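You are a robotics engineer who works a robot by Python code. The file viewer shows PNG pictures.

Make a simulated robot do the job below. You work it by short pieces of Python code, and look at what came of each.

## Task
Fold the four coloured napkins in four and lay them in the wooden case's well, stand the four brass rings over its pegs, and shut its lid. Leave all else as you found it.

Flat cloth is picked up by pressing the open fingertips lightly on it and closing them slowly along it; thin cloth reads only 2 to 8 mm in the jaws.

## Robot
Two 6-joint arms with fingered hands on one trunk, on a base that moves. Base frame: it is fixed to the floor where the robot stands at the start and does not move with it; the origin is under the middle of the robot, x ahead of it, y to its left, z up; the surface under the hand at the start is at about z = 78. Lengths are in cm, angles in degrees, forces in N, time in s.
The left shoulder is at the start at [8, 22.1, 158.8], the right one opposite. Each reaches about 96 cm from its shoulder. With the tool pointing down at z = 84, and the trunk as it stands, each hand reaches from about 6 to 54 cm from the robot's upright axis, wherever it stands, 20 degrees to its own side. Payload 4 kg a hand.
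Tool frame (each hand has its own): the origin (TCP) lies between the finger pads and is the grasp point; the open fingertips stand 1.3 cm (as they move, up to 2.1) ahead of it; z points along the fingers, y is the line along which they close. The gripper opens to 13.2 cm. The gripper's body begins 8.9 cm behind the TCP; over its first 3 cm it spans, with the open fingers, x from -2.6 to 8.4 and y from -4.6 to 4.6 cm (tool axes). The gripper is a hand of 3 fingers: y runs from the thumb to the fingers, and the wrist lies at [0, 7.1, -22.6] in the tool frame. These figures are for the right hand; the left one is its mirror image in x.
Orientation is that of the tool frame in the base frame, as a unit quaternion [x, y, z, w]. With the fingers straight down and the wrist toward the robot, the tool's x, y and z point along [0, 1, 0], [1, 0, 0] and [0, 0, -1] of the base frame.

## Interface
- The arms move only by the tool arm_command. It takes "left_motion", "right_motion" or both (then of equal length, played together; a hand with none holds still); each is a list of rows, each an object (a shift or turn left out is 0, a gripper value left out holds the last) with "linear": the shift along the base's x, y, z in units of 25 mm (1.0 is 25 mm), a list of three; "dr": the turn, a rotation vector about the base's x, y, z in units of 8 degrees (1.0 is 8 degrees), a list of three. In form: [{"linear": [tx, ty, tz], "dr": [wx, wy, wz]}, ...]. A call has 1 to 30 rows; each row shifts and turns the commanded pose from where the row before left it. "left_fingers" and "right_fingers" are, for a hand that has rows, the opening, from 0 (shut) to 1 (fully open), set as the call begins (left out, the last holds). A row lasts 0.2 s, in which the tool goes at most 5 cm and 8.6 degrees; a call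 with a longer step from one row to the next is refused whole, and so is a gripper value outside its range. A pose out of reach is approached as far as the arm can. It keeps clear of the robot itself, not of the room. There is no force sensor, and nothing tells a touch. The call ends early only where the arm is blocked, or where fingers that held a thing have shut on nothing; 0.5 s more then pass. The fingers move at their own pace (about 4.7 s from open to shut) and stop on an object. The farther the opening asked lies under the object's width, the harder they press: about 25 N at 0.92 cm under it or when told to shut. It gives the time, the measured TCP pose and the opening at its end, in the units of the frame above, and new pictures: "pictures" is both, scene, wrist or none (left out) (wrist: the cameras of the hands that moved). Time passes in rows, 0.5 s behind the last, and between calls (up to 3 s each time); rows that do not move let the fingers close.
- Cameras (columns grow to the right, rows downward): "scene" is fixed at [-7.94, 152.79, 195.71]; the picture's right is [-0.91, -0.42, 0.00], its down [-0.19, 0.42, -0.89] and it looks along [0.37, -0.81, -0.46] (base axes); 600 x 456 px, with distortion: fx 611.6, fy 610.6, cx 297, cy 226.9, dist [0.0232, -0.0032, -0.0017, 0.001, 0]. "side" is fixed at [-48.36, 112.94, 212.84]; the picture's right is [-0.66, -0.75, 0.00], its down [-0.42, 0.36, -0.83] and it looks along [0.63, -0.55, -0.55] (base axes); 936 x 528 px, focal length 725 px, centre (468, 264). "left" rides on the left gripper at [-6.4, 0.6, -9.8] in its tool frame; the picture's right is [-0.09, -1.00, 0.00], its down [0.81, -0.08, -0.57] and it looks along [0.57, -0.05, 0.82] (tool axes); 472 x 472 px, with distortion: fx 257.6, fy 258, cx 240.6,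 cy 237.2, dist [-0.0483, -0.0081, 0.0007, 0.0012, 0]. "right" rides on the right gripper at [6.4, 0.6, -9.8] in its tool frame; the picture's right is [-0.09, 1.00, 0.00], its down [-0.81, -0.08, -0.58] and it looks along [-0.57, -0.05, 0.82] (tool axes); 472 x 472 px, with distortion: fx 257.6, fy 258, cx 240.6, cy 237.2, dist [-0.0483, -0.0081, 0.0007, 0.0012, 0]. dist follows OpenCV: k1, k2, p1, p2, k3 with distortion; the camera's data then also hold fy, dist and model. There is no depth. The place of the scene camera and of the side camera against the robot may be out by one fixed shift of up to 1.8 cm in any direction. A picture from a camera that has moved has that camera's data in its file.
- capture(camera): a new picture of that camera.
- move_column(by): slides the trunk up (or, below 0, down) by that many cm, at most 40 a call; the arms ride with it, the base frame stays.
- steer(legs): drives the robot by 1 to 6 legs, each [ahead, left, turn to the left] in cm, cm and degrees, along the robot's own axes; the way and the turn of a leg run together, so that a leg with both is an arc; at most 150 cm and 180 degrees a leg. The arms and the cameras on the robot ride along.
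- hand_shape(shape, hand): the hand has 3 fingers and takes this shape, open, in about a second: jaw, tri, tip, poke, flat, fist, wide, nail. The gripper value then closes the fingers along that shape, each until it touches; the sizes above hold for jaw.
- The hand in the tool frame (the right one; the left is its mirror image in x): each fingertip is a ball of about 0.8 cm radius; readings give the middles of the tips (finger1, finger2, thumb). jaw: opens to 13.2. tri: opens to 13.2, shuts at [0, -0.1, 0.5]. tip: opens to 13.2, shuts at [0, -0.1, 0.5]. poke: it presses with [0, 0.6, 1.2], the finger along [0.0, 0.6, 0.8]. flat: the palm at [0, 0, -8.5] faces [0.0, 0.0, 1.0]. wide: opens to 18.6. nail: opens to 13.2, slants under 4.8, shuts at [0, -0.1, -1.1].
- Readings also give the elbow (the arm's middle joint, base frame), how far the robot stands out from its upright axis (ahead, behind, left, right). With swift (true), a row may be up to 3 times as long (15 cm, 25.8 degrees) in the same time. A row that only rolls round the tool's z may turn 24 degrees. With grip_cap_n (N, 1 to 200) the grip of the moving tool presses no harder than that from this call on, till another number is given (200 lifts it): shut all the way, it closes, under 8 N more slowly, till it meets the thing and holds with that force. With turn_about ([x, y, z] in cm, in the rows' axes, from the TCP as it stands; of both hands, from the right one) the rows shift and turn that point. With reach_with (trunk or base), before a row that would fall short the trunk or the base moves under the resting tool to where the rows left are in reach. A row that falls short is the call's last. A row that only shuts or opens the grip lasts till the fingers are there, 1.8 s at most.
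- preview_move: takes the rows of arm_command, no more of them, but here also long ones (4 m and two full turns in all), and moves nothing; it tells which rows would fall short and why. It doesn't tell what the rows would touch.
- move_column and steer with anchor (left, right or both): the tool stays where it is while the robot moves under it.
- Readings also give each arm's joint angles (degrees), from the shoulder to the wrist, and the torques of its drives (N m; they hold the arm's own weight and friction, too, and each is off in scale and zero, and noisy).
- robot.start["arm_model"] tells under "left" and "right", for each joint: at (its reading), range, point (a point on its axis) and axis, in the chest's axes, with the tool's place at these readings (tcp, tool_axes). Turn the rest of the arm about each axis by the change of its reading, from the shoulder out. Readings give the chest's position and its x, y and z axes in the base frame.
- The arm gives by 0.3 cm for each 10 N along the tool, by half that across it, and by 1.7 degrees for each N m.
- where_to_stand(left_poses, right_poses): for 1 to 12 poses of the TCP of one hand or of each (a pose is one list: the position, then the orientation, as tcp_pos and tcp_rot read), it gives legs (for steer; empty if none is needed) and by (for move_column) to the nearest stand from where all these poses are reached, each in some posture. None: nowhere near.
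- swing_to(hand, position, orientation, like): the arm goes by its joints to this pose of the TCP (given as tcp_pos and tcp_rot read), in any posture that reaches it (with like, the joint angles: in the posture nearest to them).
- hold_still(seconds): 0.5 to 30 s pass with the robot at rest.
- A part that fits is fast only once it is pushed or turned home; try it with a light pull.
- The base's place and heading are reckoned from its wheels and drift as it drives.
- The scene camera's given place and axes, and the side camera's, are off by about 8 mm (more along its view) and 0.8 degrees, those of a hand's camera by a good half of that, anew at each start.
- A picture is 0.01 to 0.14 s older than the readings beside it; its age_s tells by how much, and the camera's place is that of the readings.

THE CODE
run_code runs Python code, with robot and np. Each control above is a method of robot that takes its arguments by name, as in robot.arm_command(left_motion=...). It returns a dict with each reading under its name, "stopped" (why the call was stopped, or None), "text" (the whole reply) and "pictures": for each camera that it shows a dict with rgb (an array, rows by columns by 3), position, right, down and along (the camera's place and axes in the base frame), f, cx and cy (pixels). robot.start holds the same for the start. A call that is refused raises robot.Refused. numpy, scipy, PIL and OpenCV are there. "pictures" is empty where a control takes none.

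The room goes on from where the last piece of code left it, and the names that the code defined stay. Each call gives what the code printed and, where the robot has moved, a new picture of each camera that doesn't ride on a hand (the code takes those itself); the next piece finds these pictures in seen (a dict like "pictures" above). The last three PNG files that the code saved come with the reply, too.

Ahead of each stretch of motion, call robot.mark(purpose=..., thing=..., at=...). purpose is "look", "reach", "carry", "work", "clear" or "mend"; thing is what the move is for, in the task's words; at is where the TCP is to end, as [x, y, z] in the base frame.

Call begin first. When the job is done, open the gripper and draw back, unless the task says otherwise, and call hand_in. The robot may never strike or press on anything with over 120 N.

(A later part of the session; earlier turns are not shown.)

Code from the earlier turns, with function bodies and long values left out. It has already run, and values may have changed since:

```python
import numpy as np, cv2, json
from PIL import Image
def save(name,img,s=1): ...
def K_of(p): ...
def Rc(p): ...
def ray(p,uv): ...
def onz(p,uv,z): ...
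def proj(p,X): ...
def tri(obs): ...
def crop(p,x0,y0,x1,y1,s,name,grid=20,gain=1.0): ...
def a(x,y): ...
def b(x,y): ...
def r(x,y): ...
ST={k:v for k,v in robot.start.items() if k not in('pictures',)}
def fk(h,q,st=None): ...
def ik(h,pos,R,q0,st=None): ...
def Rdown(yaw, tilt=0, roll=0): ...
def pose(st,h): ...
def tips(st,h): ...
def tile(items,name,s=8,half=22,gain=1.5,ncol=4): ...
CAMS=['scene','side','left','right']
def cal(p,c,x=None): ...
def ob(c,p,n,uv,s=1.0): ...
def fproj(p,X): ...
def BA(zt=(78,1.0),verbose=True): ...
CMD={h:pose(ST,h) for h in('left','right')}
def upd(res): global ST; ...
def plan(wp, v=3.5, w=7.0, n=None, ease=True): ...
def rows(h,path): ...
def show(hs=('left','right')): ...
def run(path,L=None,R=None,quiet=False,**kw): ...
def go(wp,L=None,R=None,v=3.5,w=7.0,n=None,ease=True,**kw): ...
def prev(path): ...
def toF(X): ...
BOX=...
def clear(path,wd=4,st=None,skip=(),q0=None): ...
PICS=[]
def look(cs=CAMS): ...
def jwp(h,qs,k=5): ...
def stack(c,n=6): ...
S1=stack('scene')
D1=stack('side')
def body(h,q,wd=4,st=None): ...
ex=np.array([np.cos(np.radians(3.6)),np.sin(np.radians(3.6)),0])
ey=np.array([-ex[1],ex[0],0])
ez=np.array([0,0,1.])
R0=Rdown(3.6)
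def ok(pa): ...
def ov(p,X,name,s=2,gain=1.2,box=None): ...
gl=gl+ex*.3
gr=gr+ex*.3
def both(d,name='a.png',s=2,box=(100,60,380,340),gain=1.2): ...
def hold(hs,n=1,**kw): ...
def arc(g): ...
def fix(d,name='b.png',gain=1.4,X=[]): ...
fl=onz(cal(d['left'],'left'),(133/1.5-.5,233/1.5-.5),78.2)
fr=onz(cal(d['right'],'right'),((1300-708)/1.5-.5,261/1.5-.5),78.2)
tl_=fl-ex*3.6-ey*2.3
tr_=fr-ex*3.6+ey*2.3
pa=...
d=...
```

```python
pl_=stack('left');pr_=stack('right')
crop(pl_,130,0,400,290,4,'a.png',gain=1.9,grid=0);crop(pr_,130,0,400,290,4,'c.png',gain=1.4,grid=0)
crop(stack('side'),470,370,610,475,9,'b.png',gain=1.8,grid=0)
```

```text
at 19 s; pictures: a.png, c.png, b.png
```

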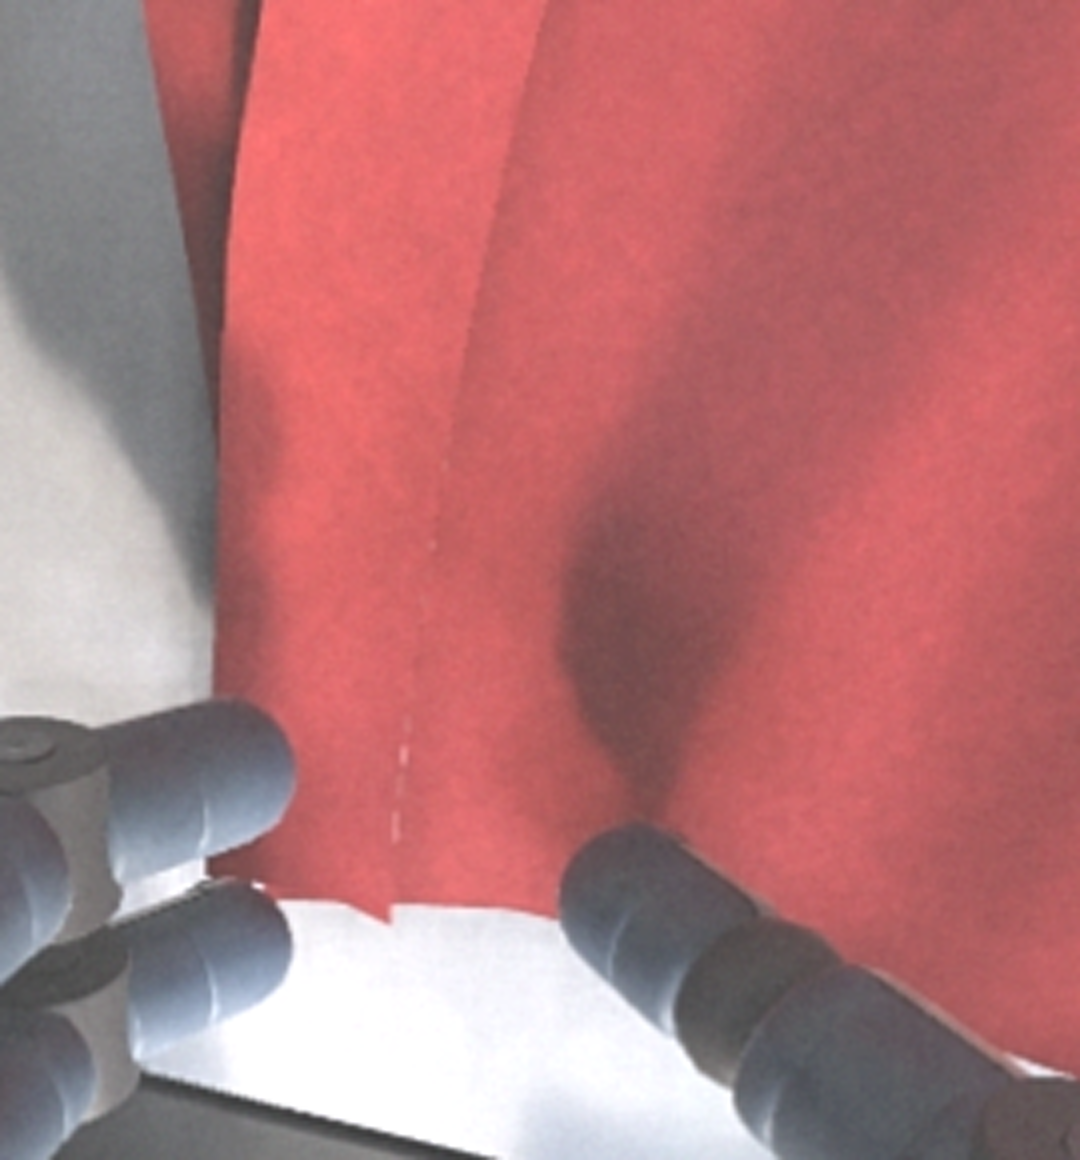

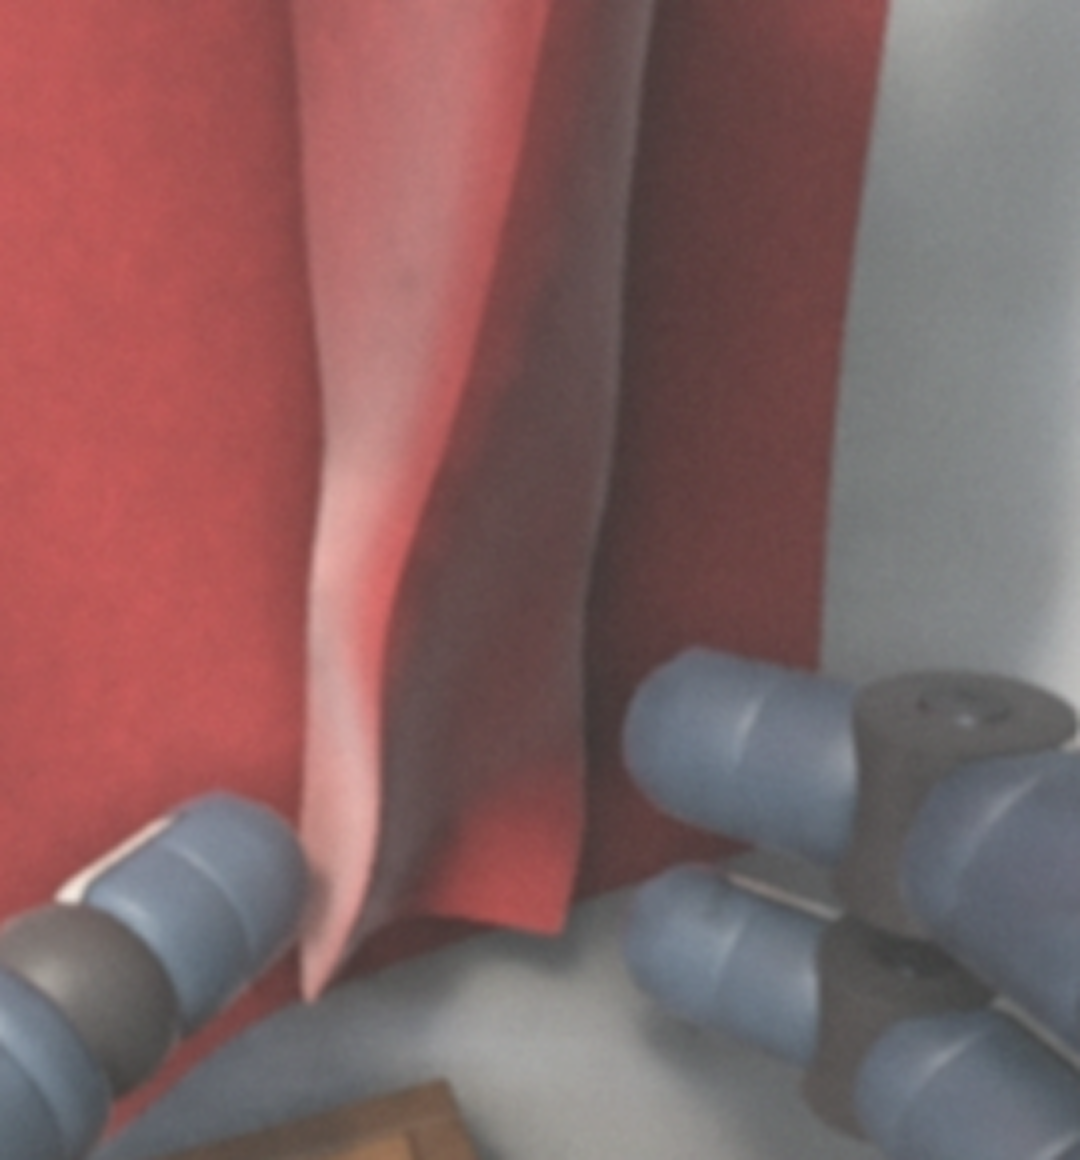

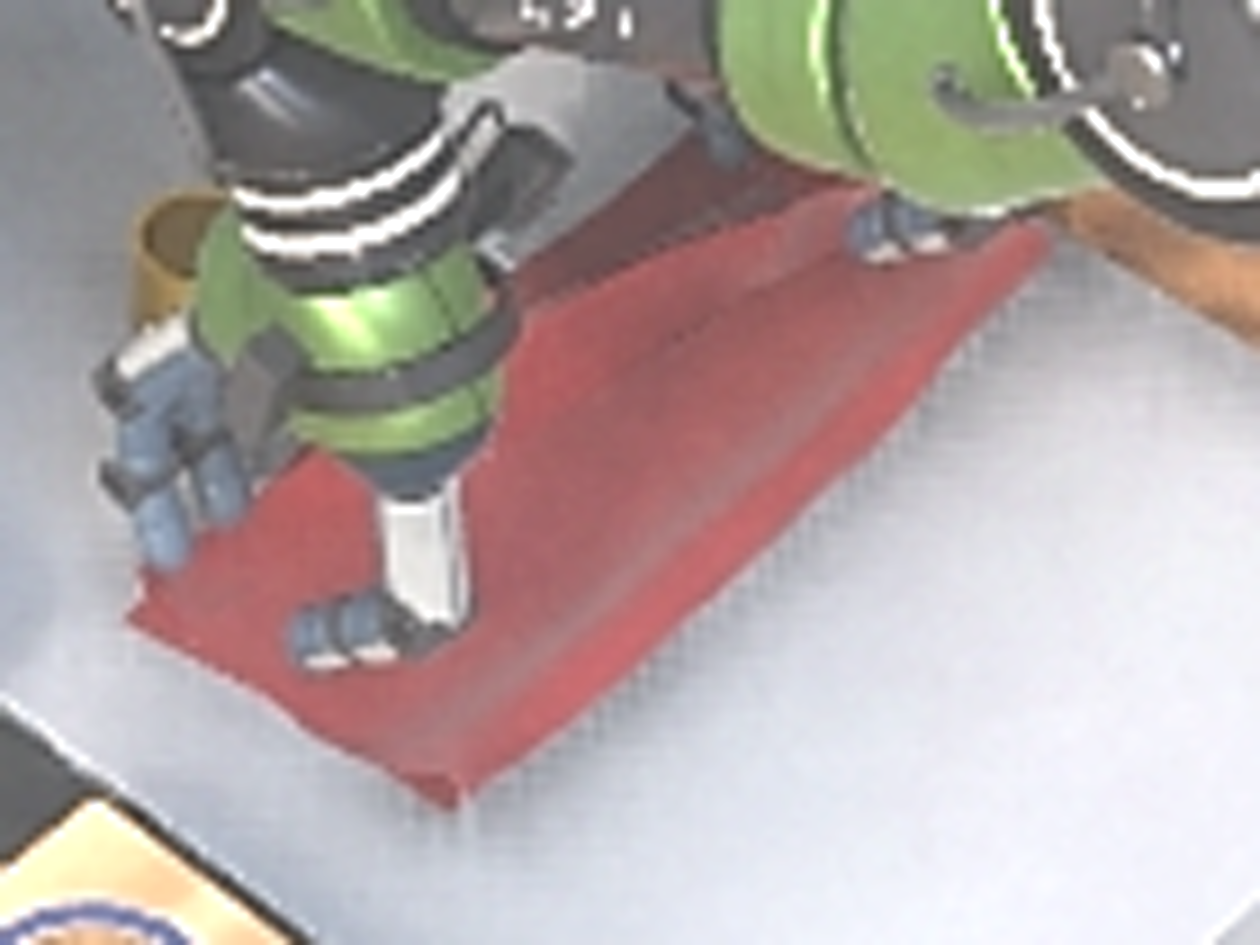

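```python
pL=cal(pl_,'left');pR=cal(pr_,'right')
def c4(x,y): return (130+x/4-.5,y/4-.5)
print('hem crease',onz(pL,c4(205,870),78.5),'corner',onz(pL,c4(390,925),78.6))
print('right base crease',onz(pR,c4(560,930),78.8),'bottom edge',onz(pR,c4(822,660),78.2))
pD=cal(PICS[-1]['side'],'side')
def c9(x,y): return (470+x/9-.5,370+y/9-.5)
fL=onz(pD,c9(455,808),78.2);fR=onz(pD,c9(1050,245),78.2);print(fL,fR,onz(pD,c9(127,620),78.3))
robot.mark(purpose='mend',thing='red napkin, turned-back hem',at=[33,2,79.3])
gl=np.array([fL[0]+1.8,24.6,79.15]);gr=np.array([fR[0]+1.8,1.6,79.2])
pa=plan({'left':[(CMD['left'][0]+ez*4-ex*1.2,Rdown(3.6,14)),(gl+ez*4.5,R0)],'right':[(CMD['right'][0]+ez*4.2-ex*.6,Rdown(3.6,15,-6)),(gr+ez*4.5,R0)]},v=2.5)
clear(pa,wd=3)
if ok(pa):
    run(pa,L=3.6,R=3.6)
    d=look();both(d,s=1.5,box=(0,0,472,472),gain=1.4);fix(d)
```

```text
hem crease [44.7  26.47 78.5 ] corner [41.85 26.44 78.6 ]
right base crease [43.86 -1.15 78.8 ] bottom edge [47.33  1.76 78.2 ]
[33.12 24.47 78.2 ] [37.06 -3.87 78.2 ] [43.7  26.73 78.3 ]
left 6 rows ikerr 0.0 qend [   5.   -1.    0.   72.   -1. -111.   -1.] maxdq 6.0 {'shelf': (0.7, 'wrist', 3)}
right 6 rows ikerr 0.0 qend [ -33.   19.    0.   45.   18. -100.   26.] maxdq 9.0 {'shelf': (-0.4, 'wrist', 4), 'lid_hi': (0.0, 'fore2', 5), 'lid_lo': (1.8, 'flange', 5), 'case': (3.6, 'f2', 3)}
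between arms (5.1, 'cam', 'cam', 0)
left pos [34.78 24.47 83.79] err [-0.14 -0.13  0.14] rot err [ 0.   -0.    0.13] w 3.67 q [4.7, -1.7, 0.0, 72.8, -0.7, -111.0, -1.0] tq [1.21, 7.06, 1.0, 6.53, -0.08, -0.55, 0.18]
right pos [38.74  1.53 83.73] err [-0.12 -0.07  0.03] rot err [-0.08 -0.08 -0.04] w 3.64 q [-32.6, 18.0, 0.0, 47.0, 18.4, -100.6, 26.6] tq [1.3, 9.88, -0.44, 6.54, 0.43, -0.45, -0.09]
t 20.7 stopped None chest [0.28, 0.1, 158.74]
pic set 7
at 21 s; pictures: scene, side, a.png, b.png
```

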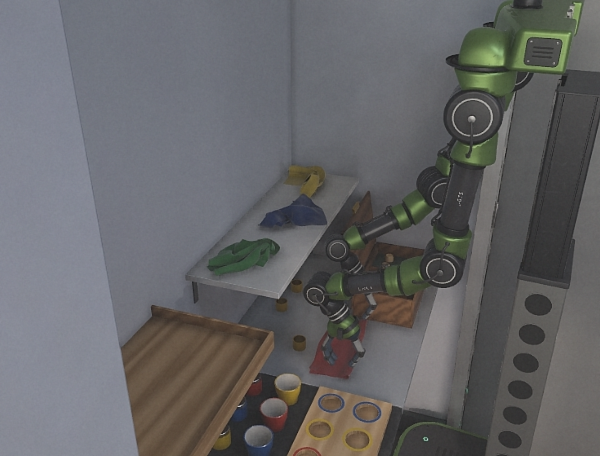

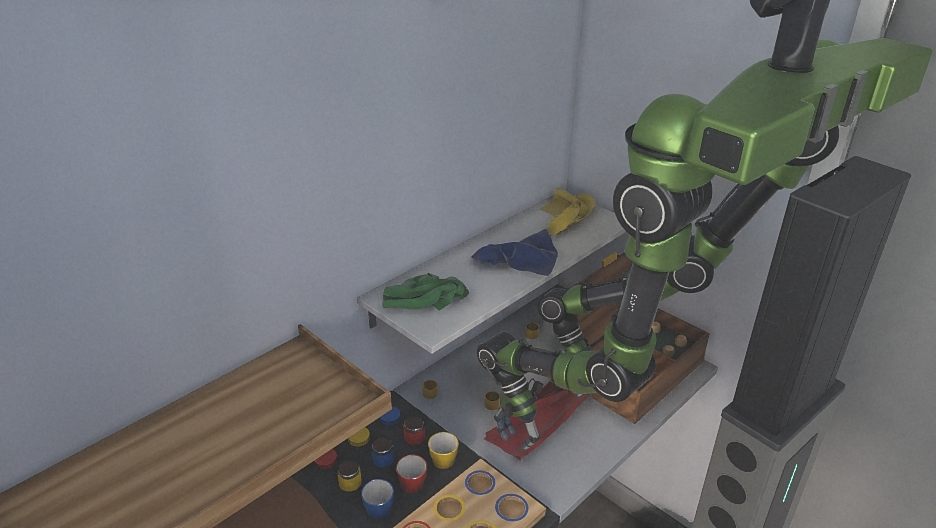

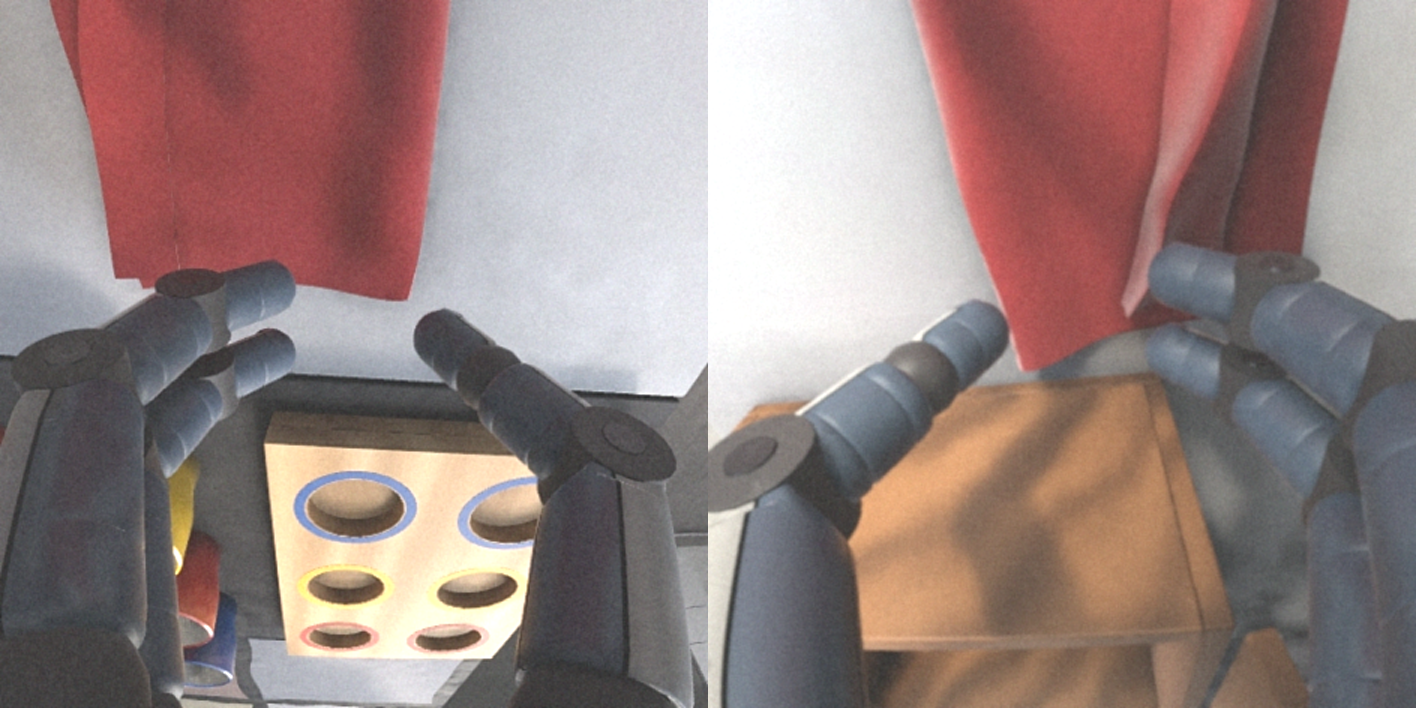

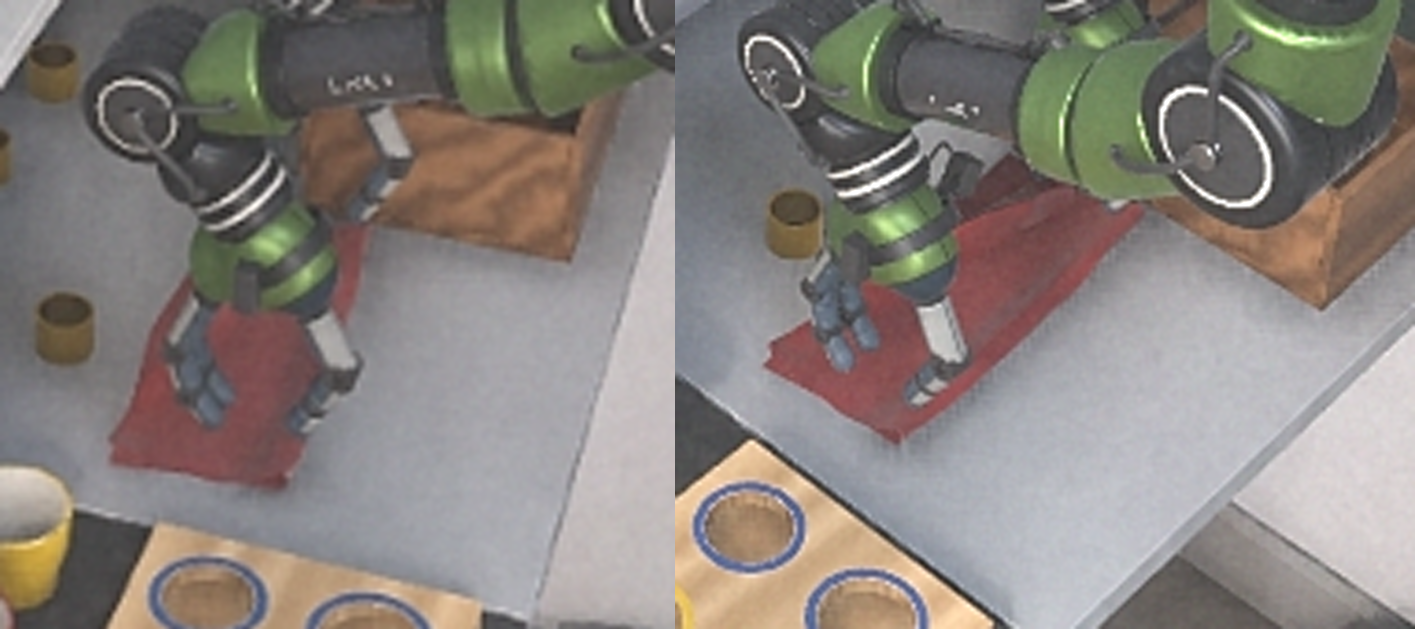

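```python
def ortho(p,z=78.4,xr=(14,54),yr=(-10,34),s=16,gain=1.4,marks=[]):
    xs=np.arange(xr[1],xr[0],-1/s);ys=np.arange(yr[1],yr[0],-1/s)
    Y,X=np.meshgrid(ys,xs);W=np.stack([X,Y,np.full_like(X,z)],-1).reshape(-1,3)
    c=(W-p['position'])@Rc(p).T; x=c[:,0]/c[:,2];y=c[:,1]/c[:,2];dd=p.get('dist',np.zeros(5));r2=x*x+y*y
    k=1+dd[0]*r2+dd[1]*r2*r2
    u=p['f']*(x*k+2*dd[2]*x*y+dd[3]*(r2+2*x*x))+p['cx'];v=p.get('fy',p['f'])*(y*k+dd[2]*(r2+2*y*y)+2*dd[3]*x*y)+p['cy']
    bad=(c[:,2]<=0)|(r2>2.3);u[bad]=-9;v[bad]=-9
    im=cv2.remap(np.clip(p['rgb']*float(gain),0,255).astype(np.uint8),u.reshape(X.shape).astype('f4'),v.reshape(X.shape).astype('f4'),cv2.INTER_CUBIC)
    for gx in range(int(np.ceil(xr[0]/5))*5,int(xr[1])+1,5):
        cv2.putText(im,str(gx),(2,int((xr[1]-gx)*s)+4),0,.4,(255,255,0),1)
        for gy in range(int(np.ceil(yr[0]/5))*5,int(yr[1])+1,5):
            cv2.circle(im,(int((yr[1]-gy)*s),int((xr[1]-gx)*s)),1,(255,255,0),-1)
    for gy in range(int(np.ceil(yr[0]/5))*5,int(yr[1])+1,5): cv2.putText(im,str(gy),(int((yr[1]-gy)*s)-8,12),0,.4,(255,255,0),1)
    for m in marks: cv2.drawMarker(im,(int((yr[1]-m[1])*s),int((xr[1]-m[0])*s)),(0,255,255),cv2.MARKER_CROSS,8,1)
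    return im
def orth(d,cs=CAMS,name='a.png',**kw):
    ims=[ortho(cal(d[c],c),**kw) for c in cs]
    if len(ims)==3: ims.append(np.zeros_like(ims[0]))
    Image.fromarray(np.hstack(ims) if len(ims)<=2 else np.vstack([np.hstack(ims[:2]),np.hstack(ims[2:])])).save(name)
orth(PICS[-1],xr=(24,54))
orth(PICS[4],xr=(24,54),name='b.png')
```

```text
at 21 s; pictures: a.png, b.png
```

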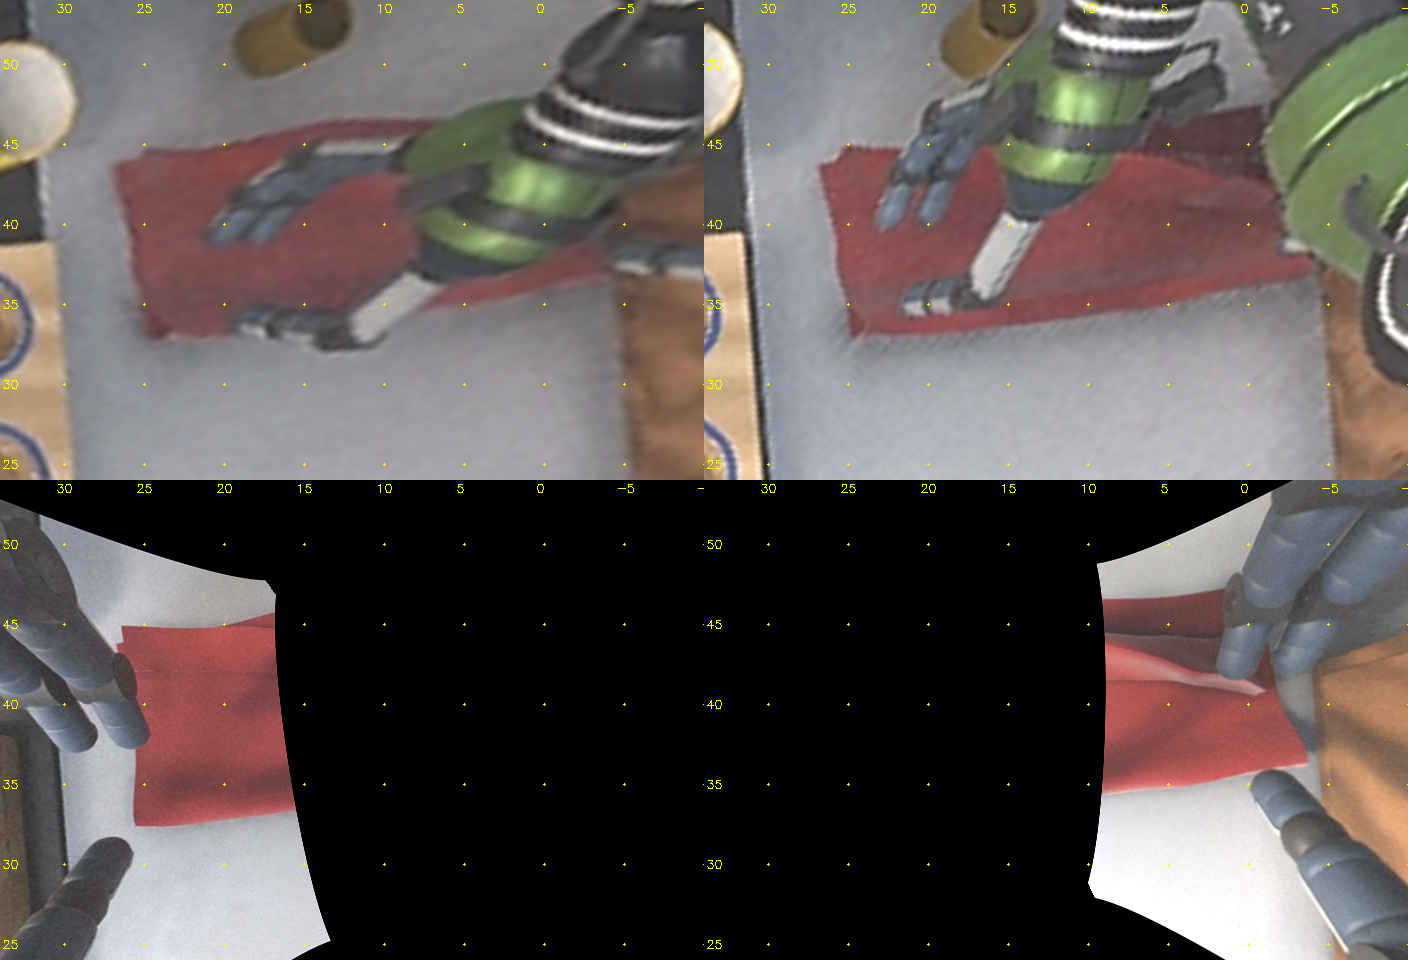

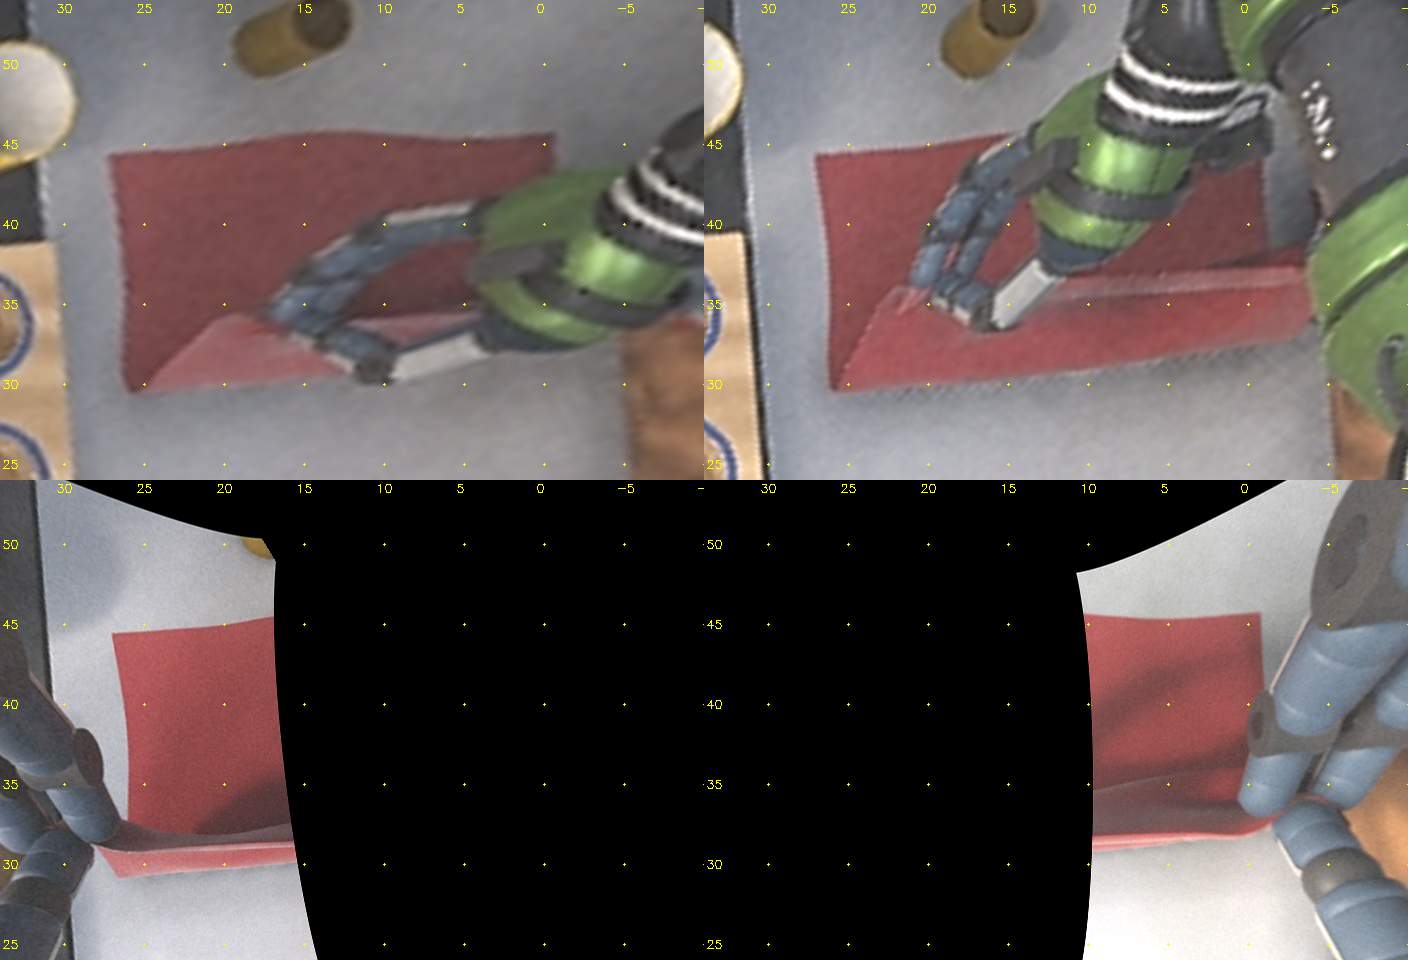

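```python
def clear(path,wd=4,st=None,skip=(),q0=None,verbose=True):
    BB={};mn=99
    for h in path:
        q=(q0 or {}).get(h,(st or ST)[h+'_joint angles']);best={};worst=0;BB[h]=[];qs=[np.array(q,float)]
        w_=wd[h] if isinstance(wd,dict) else wd
        for i,(p,R) in enumerate(path[h]):
            q,e=ik(h,p,R,q,st);worst=max(worst,e);B=body(h,q,w_,st);BB[h].append(B);qs.append(q)
            for nm,A,Bq,rad in B:
                X=toF(np.linspace(A,Bq,8))
                for bn,(lo,hi) in BOX.items():
                    if bn in skip or (bn,nm) in skip: continue
                    dd=np.linalg.norm(np.maximum(0,np.maximum(np.array(lo)-X,X-np.array(hi))),axis=1).min()-rad
                    if dd<best.get(bn,(4,))[0]: best[bn]=(round(float(dd),1),nm,i)
                    if i>0 or len(path[h])==1: mn=min(mn,dd)
        qs=np.array(qs)
        if verbose: print(h,len(path[h]),'rows ikerr',round(worst,2),'qend',q.round(0),'maxdq',np.abs(np.diff(qs,axis=0)).max().round(0),best)
        if worst>.5: mn=min(mn,-worst)
    for h in('left','right'):
        if h not in BB: BB[h]=[body(h,(q0 or {}).get(h,(st or ST)[h+'_joint angles']),(st or ST)[h+'_gripper_width'],st)]*len(next(iter(path.values())))
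    m=(99,)
    for i,(B1,B2) in enumerate(zip(BB['left'],BB['right'])):
        for n1,a1,b1,r1 in B1:
            for n2,a2,b2,r2 in B2:
                dd=np.linalg.norm(np.linspace(a1,b1,6)[:,None]-np.linspace(a2,b2,6)[None],axis=2).min()-r1-r2
                if dd<m[0]: m=(round(float(dd),1),n1,n2,i)
    if verbose: print('between arms',m)
    return min(mn,m[0])
RL=Rdown(7);RR=Rdown(13)
e7=RL[:,1]
gl=np.array([33.0,23.2,79.35])+e7*1.9; gr=np.array([35.6,1.9,79.45])+e7*1.4
pa=plan({'left':[(gl+ez*1.5,RL),(gl,RL)],'right':[(gr+ez*1.7,RR),(gr,RR)]},v=1.3)
c=clear(pa,wd=4.4);print(c)
if ok(pa) and c>0:
    run(pa,L=4.4,R=4.4)
    d=look(['left','right']);both(d,s=2.5,gain=1.4)
```

```text
left 5 rows ikerr 0.0 qend [   4.    3.    0.   59.    2. -102.    3.] maxdq 3.0 {'shelf': (2.0, 'wrist', 0)}
right 5 rows ikerr 0.0 qend [-36.  28.   0.  20.  14. -86.  17.] maxdq 8.0 {'shelf': (0.5, 'wrist', 0), 'lid_hi': (0.5, 'fore2', 0), 'lid_lo': (2.1, 'flange', 0), 'case': (3.1, 'flange', 4)}
between arms (4.3, 'cam', 'cam', 2)
1.4274303686716658
left pos [34.78 23.38 79.57] err [-0.11 -0.05  0.22] rot err [ 0.18 -0.31 -0.35] w 4.43 q [3.4, 1.8, 0.0, 60.7, 2.0, -102.1, 3.1] tq [0.8, 6.98, 0.36, 5.95, -0.2, -0.41, 0.22]
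right pos [36.97  2.05 79.52] err [-0.02 -0.02  0.07] rot err [-0.16 -0.02 -0.09] w 4.43 q [-35.8, 26.0, 0.0, 24.9, 14.3, -88.5, 17.7] tq [0.83, 9.47, -0.51, 4.17, 0.35, -0.41, 0.0]
t 22.2 stopped None chest [0.27, 0.1, 158.74]
pic set 8
at 22 s; pictures: scene, side, a.png
```

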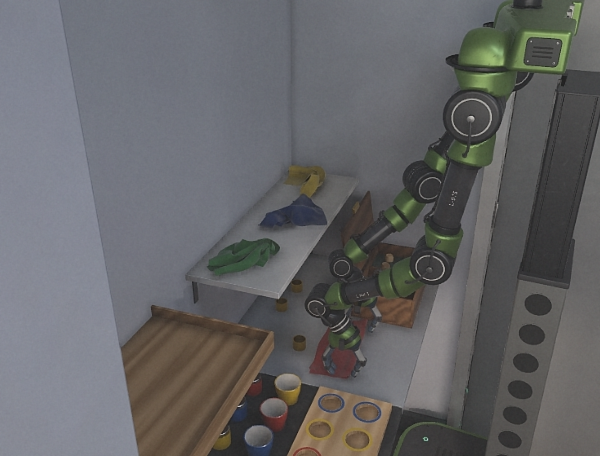

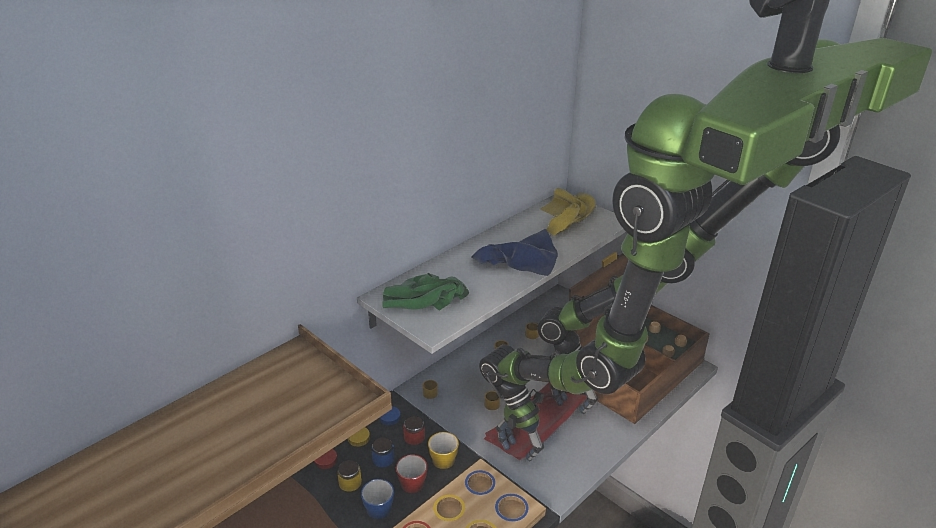

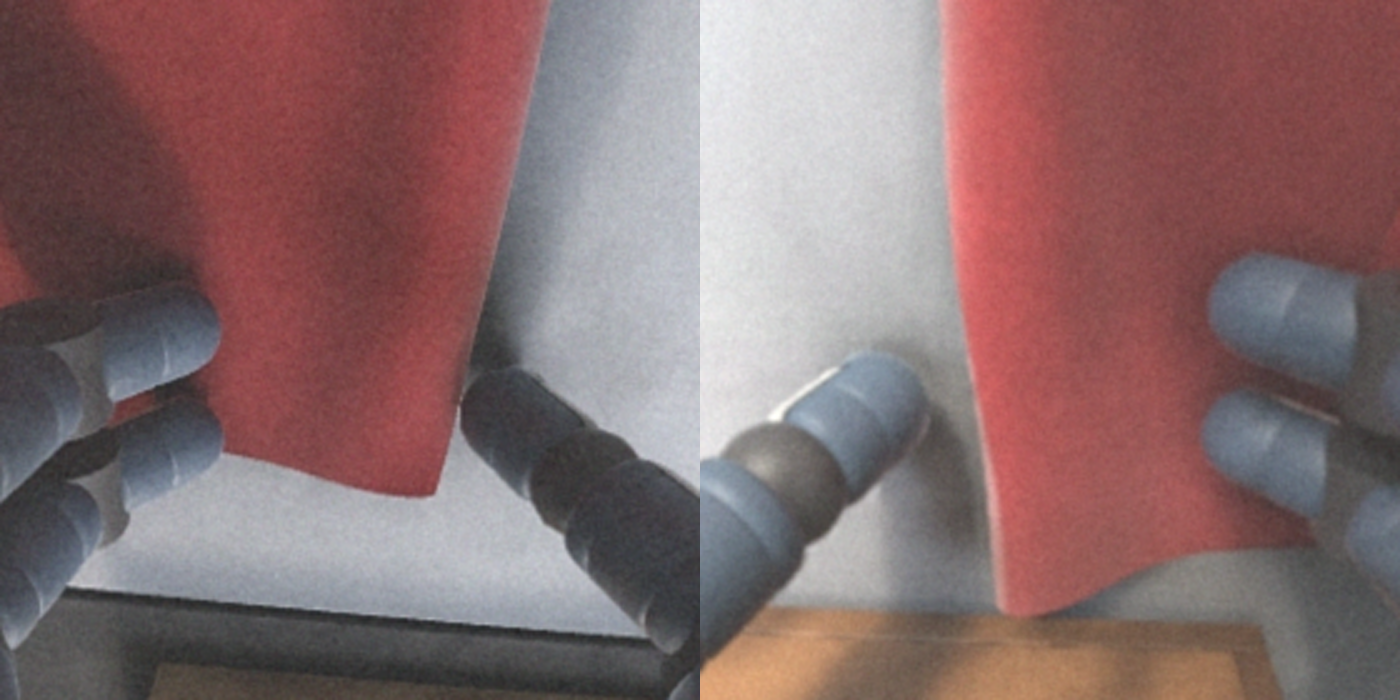

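```python
gl2=gl-e7*3.0-ez*.05;gr2=gr-e7*3.0-ez*.1
go({'left':[(gl-ez*.05-e7*.1,RL),(gl2,RL)],'right':[(gr-ez*.1-e7*.1,RR),(gr2,RR)]},v=.8)
d=look();both(d,s=1.5,box=(0,0,472,472),gain=1.4,name='c.png');orth(d,xr=(24,54))
```

```text
left pos [31.84 22.93 79.52] err [-0.07 -0.14  0.22] rot err [ 0.26 -0.23 -0.35] w 4.46 q [2.9, -2.9, 0.0, 65.9, 2.4, -102.5, 3.6] tq [0.6, 4.73, 0.32, 5.58, -0.06, -0.51, 0.18]
right pos [34.07  1.7  79.51] err [ 0.06 -0.01  0.16] rot err [-0.05 -0.25 -0.18] w 4.43 q [-37.7, 17.4, 0.0, 39.3, 15.6, -93.5, 20.7] tq [0.37, 6.68, -0.41, 4.35, 0.45, -0.59, 0.03]
t 23.7 stopped None chest [0.2, 0.09, 158.74]
pic set 9
at 24 s; pictures: scene, side, c.png, a.png
```

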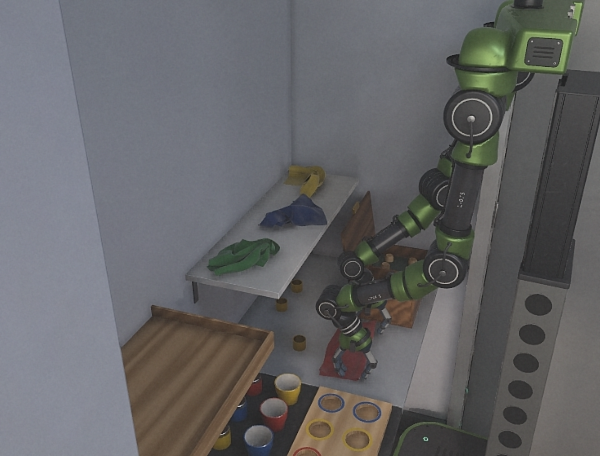

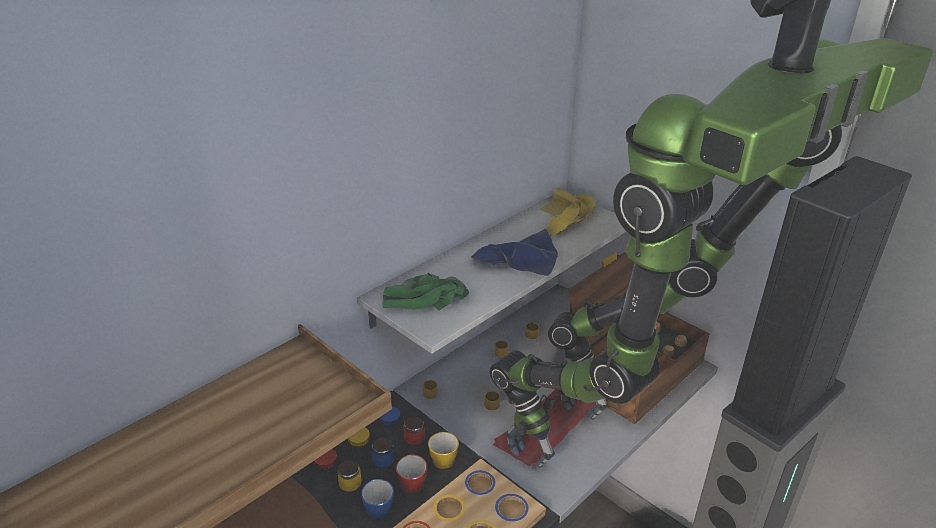

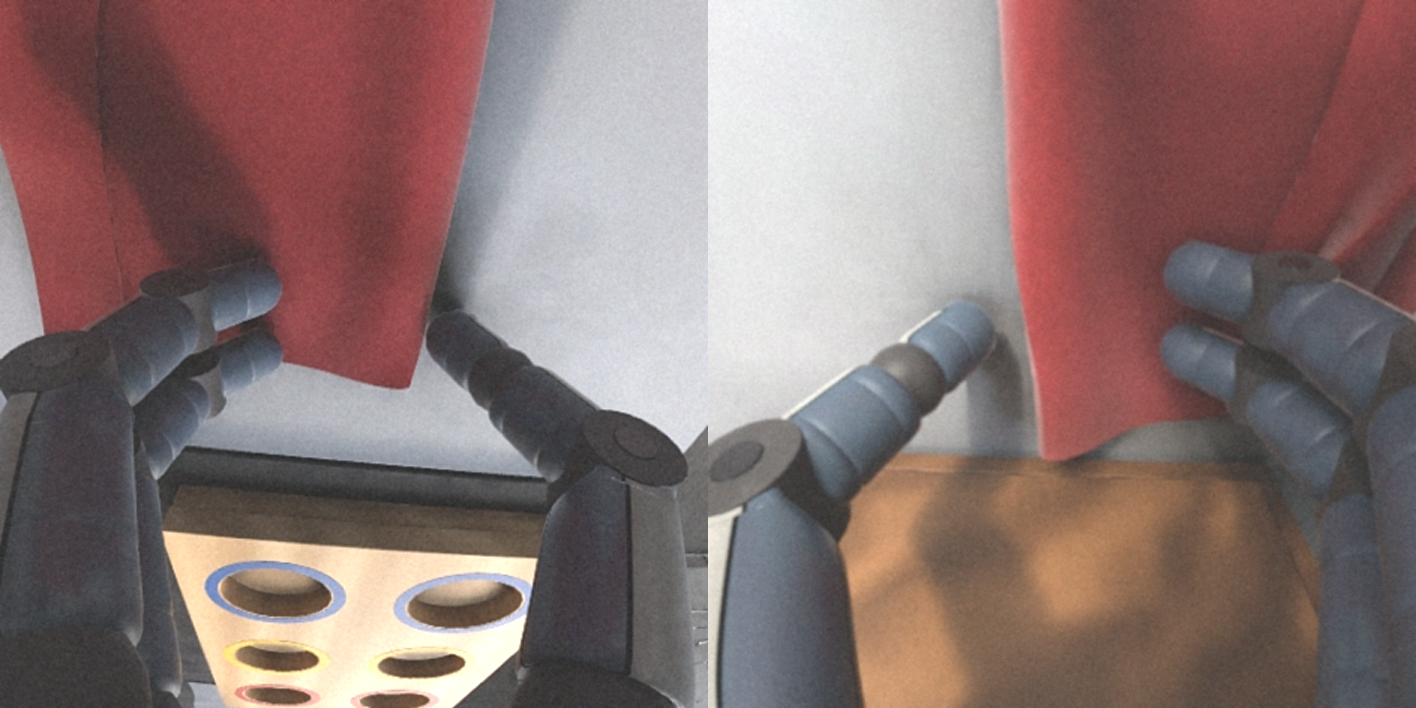

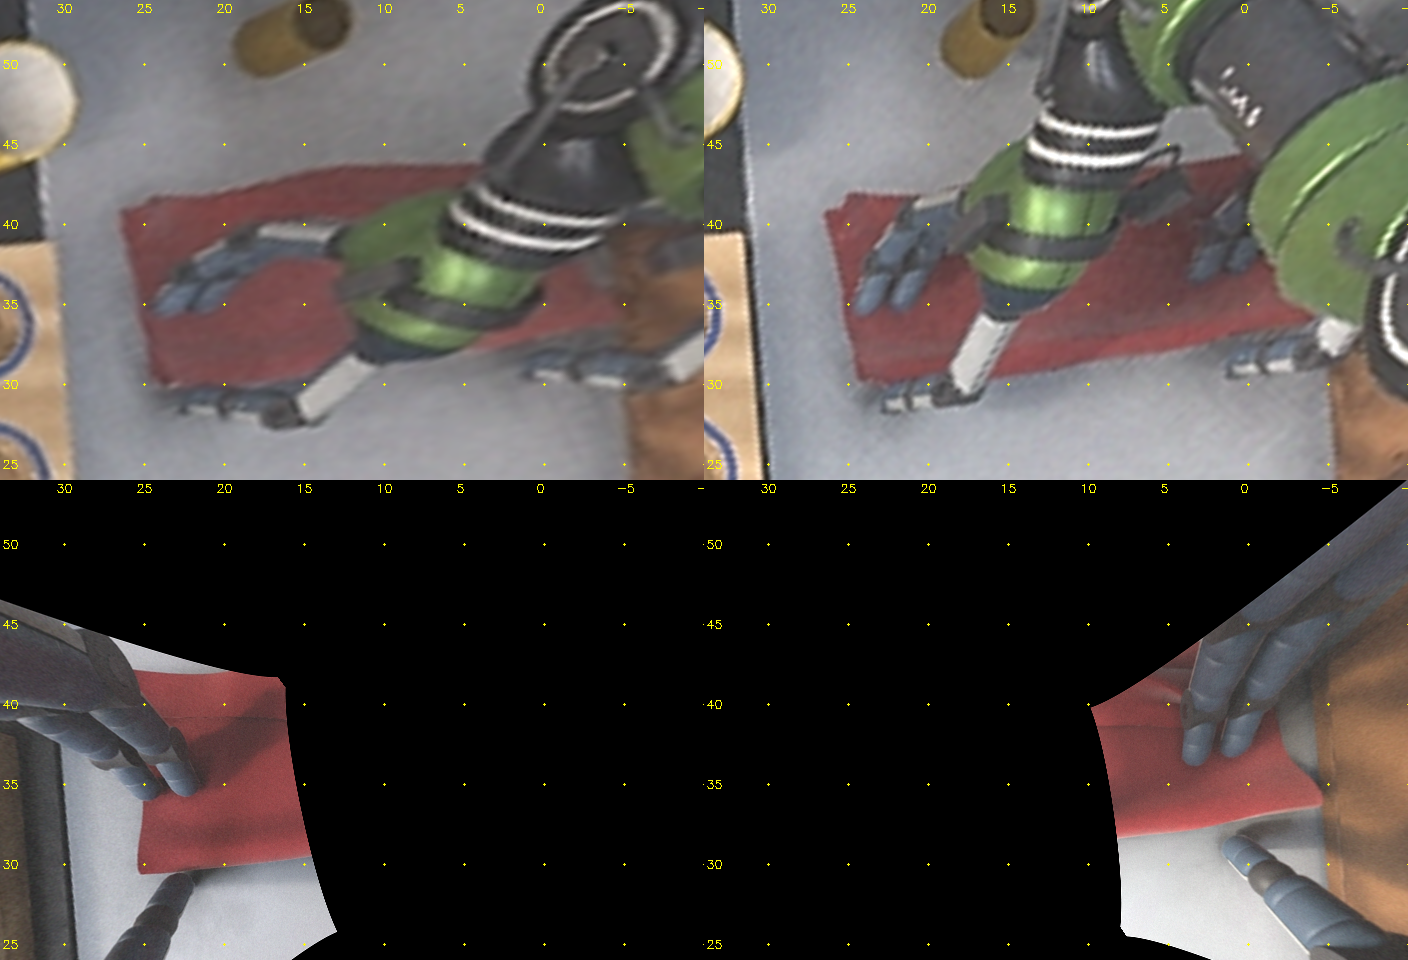

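```python
hold(['left','right'],7,L=0,R=0)
d=look(['left','right']);both(d,s=2.5,gain=1.4,name='c.png')
gl=CMD['left'][0].copy();gr=CMD['right'][0].copy()
pa=plan({'left':[(gl+ez*6-ex*2,Rdown(6,6)),(np.array([27.5,24.2,97.]),Rdown(3.6,22))],'right':[(gr+ez*6-ex*2.5,Rdown(10,6)),(np.array([28.8,2.7,97.]),Rdown(3.6,22))]},v=2.5)
c=clear(pa,wd=0);print(c,ok(pa))
```

```text
left pos [31.85 22.94 79.7 ] err [-0.06 -0.13  0.4 ] rot err [ 0.18 -0.31 -0.35] w 0.0 q [3.0, -3.0, 0.0, 66.3, 2.4, -102.9, 3.5] tq [0.85, 4.21, 0.7, 5.03, -0.51, -0.14, 0.34]
right pos [33.95  1.72 79.53] err [-0.06  0.01  0.18] rot err [-0.07 -0.09 -0.09] w 0.0 q [-37.8, 17.6, 0.0, 38.9, 15.7, -93.7, 20.7] tq [1.52, 7.37, -0.46, 4.35, -0.13, -0.19, 0.17]
t 27.7 stopped None chest [0.17, 0.06, 158.74]
pic set 10
left 10 rows ikerr 0.0 qend [   7.  -31.    0.  121.   -1. -107.   -3.] maxdq 8.0 {}
right 10 rows ikerr 0.0 qend [ -52.  -11.    0.  106.   14. -107.   52.] maxdq 11.0 {'lid_hi': (3.1, 'wrist', 0), 'lid_lo': (3.8, 'flange', 0), 'case': (3.2, 'flange', 0)}
between arms (4.3, 'cam', 'cam', 0)
3.6334996351461006 True
at 28 s; pictures: scene, side, c.png
```

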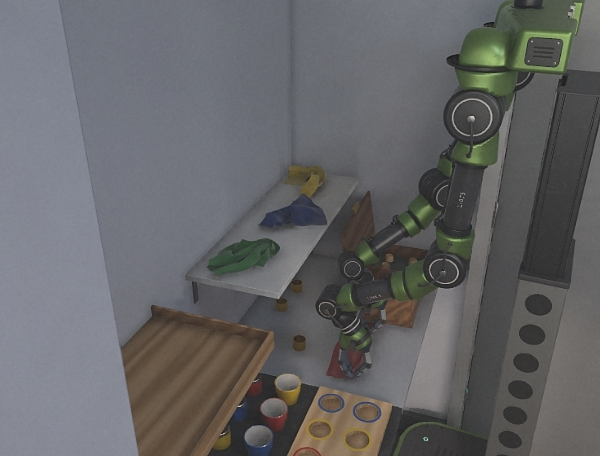

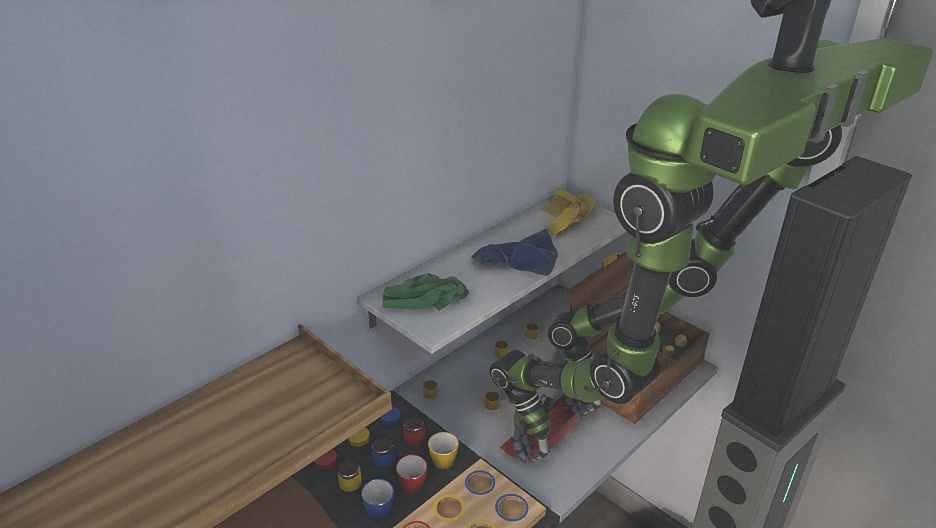

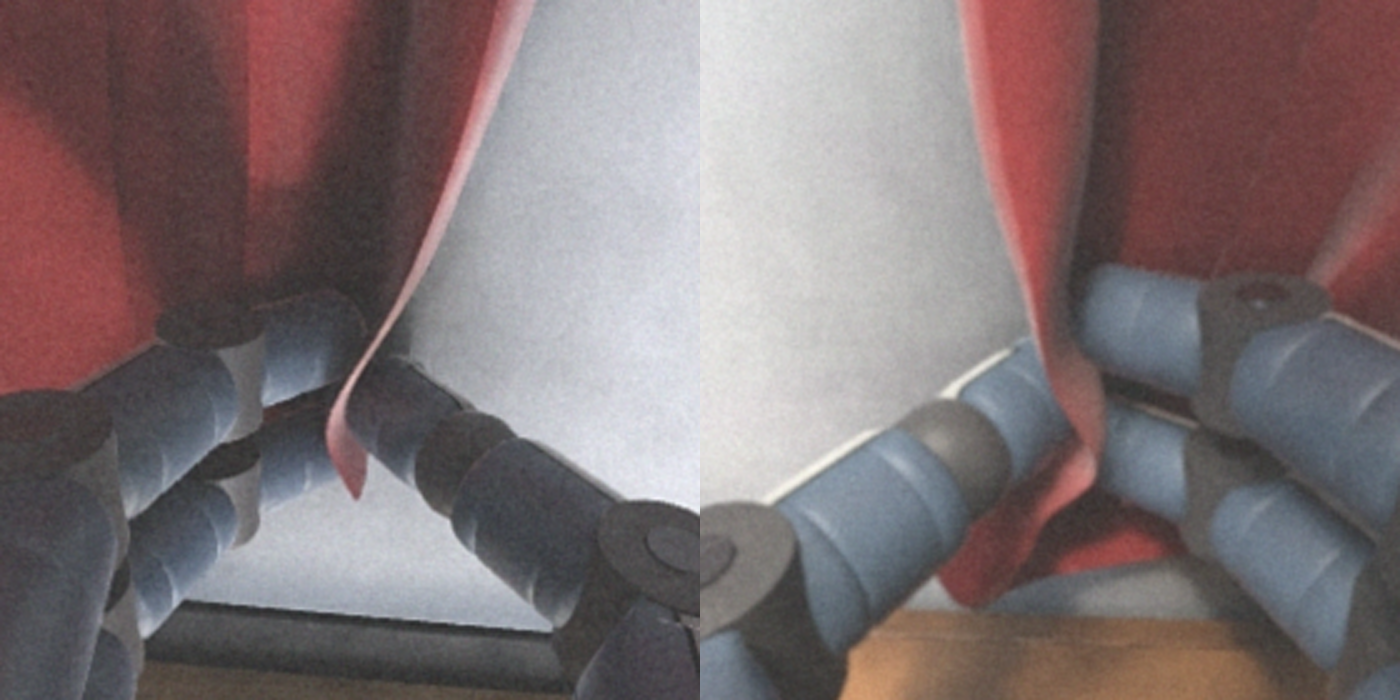

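```python
run(pa)
d=look();both(d,s=1.5,box=(0,0,472,472),gain=1.4,name='c.png');fix(d,gain=1.7)
```

```text
left pos [27.3  24.08 97.14] err [-0.2  -0.12  0.14] rot err [ 0.13 -0.03 -0.02] w 0.0 q [5.9, -32.1, 0.0, 121.4, -0.9, -107.2, -2.5] tq [1.17, -2.84, 0.7, 7.81, -0.55, -0.02, 0.29]
right pos [28.66  2.64 97.09] err [-0.14 -0.06  0.09] rot err [ 0.14  0.15 -0.1 ] w 0.0 q [-52.7, -11.1, 0.0, 106.6, 14.2, -106.9, 52.0] tq [1.03, 3.82, -0.6, 7.94, 0.01, -0.21, 0.17]
t 31.0 stopped None chest [0.08, 0.05, 158.74]
pic set 11
at 31 s; pictures: scene, side, c.png, b.png
```

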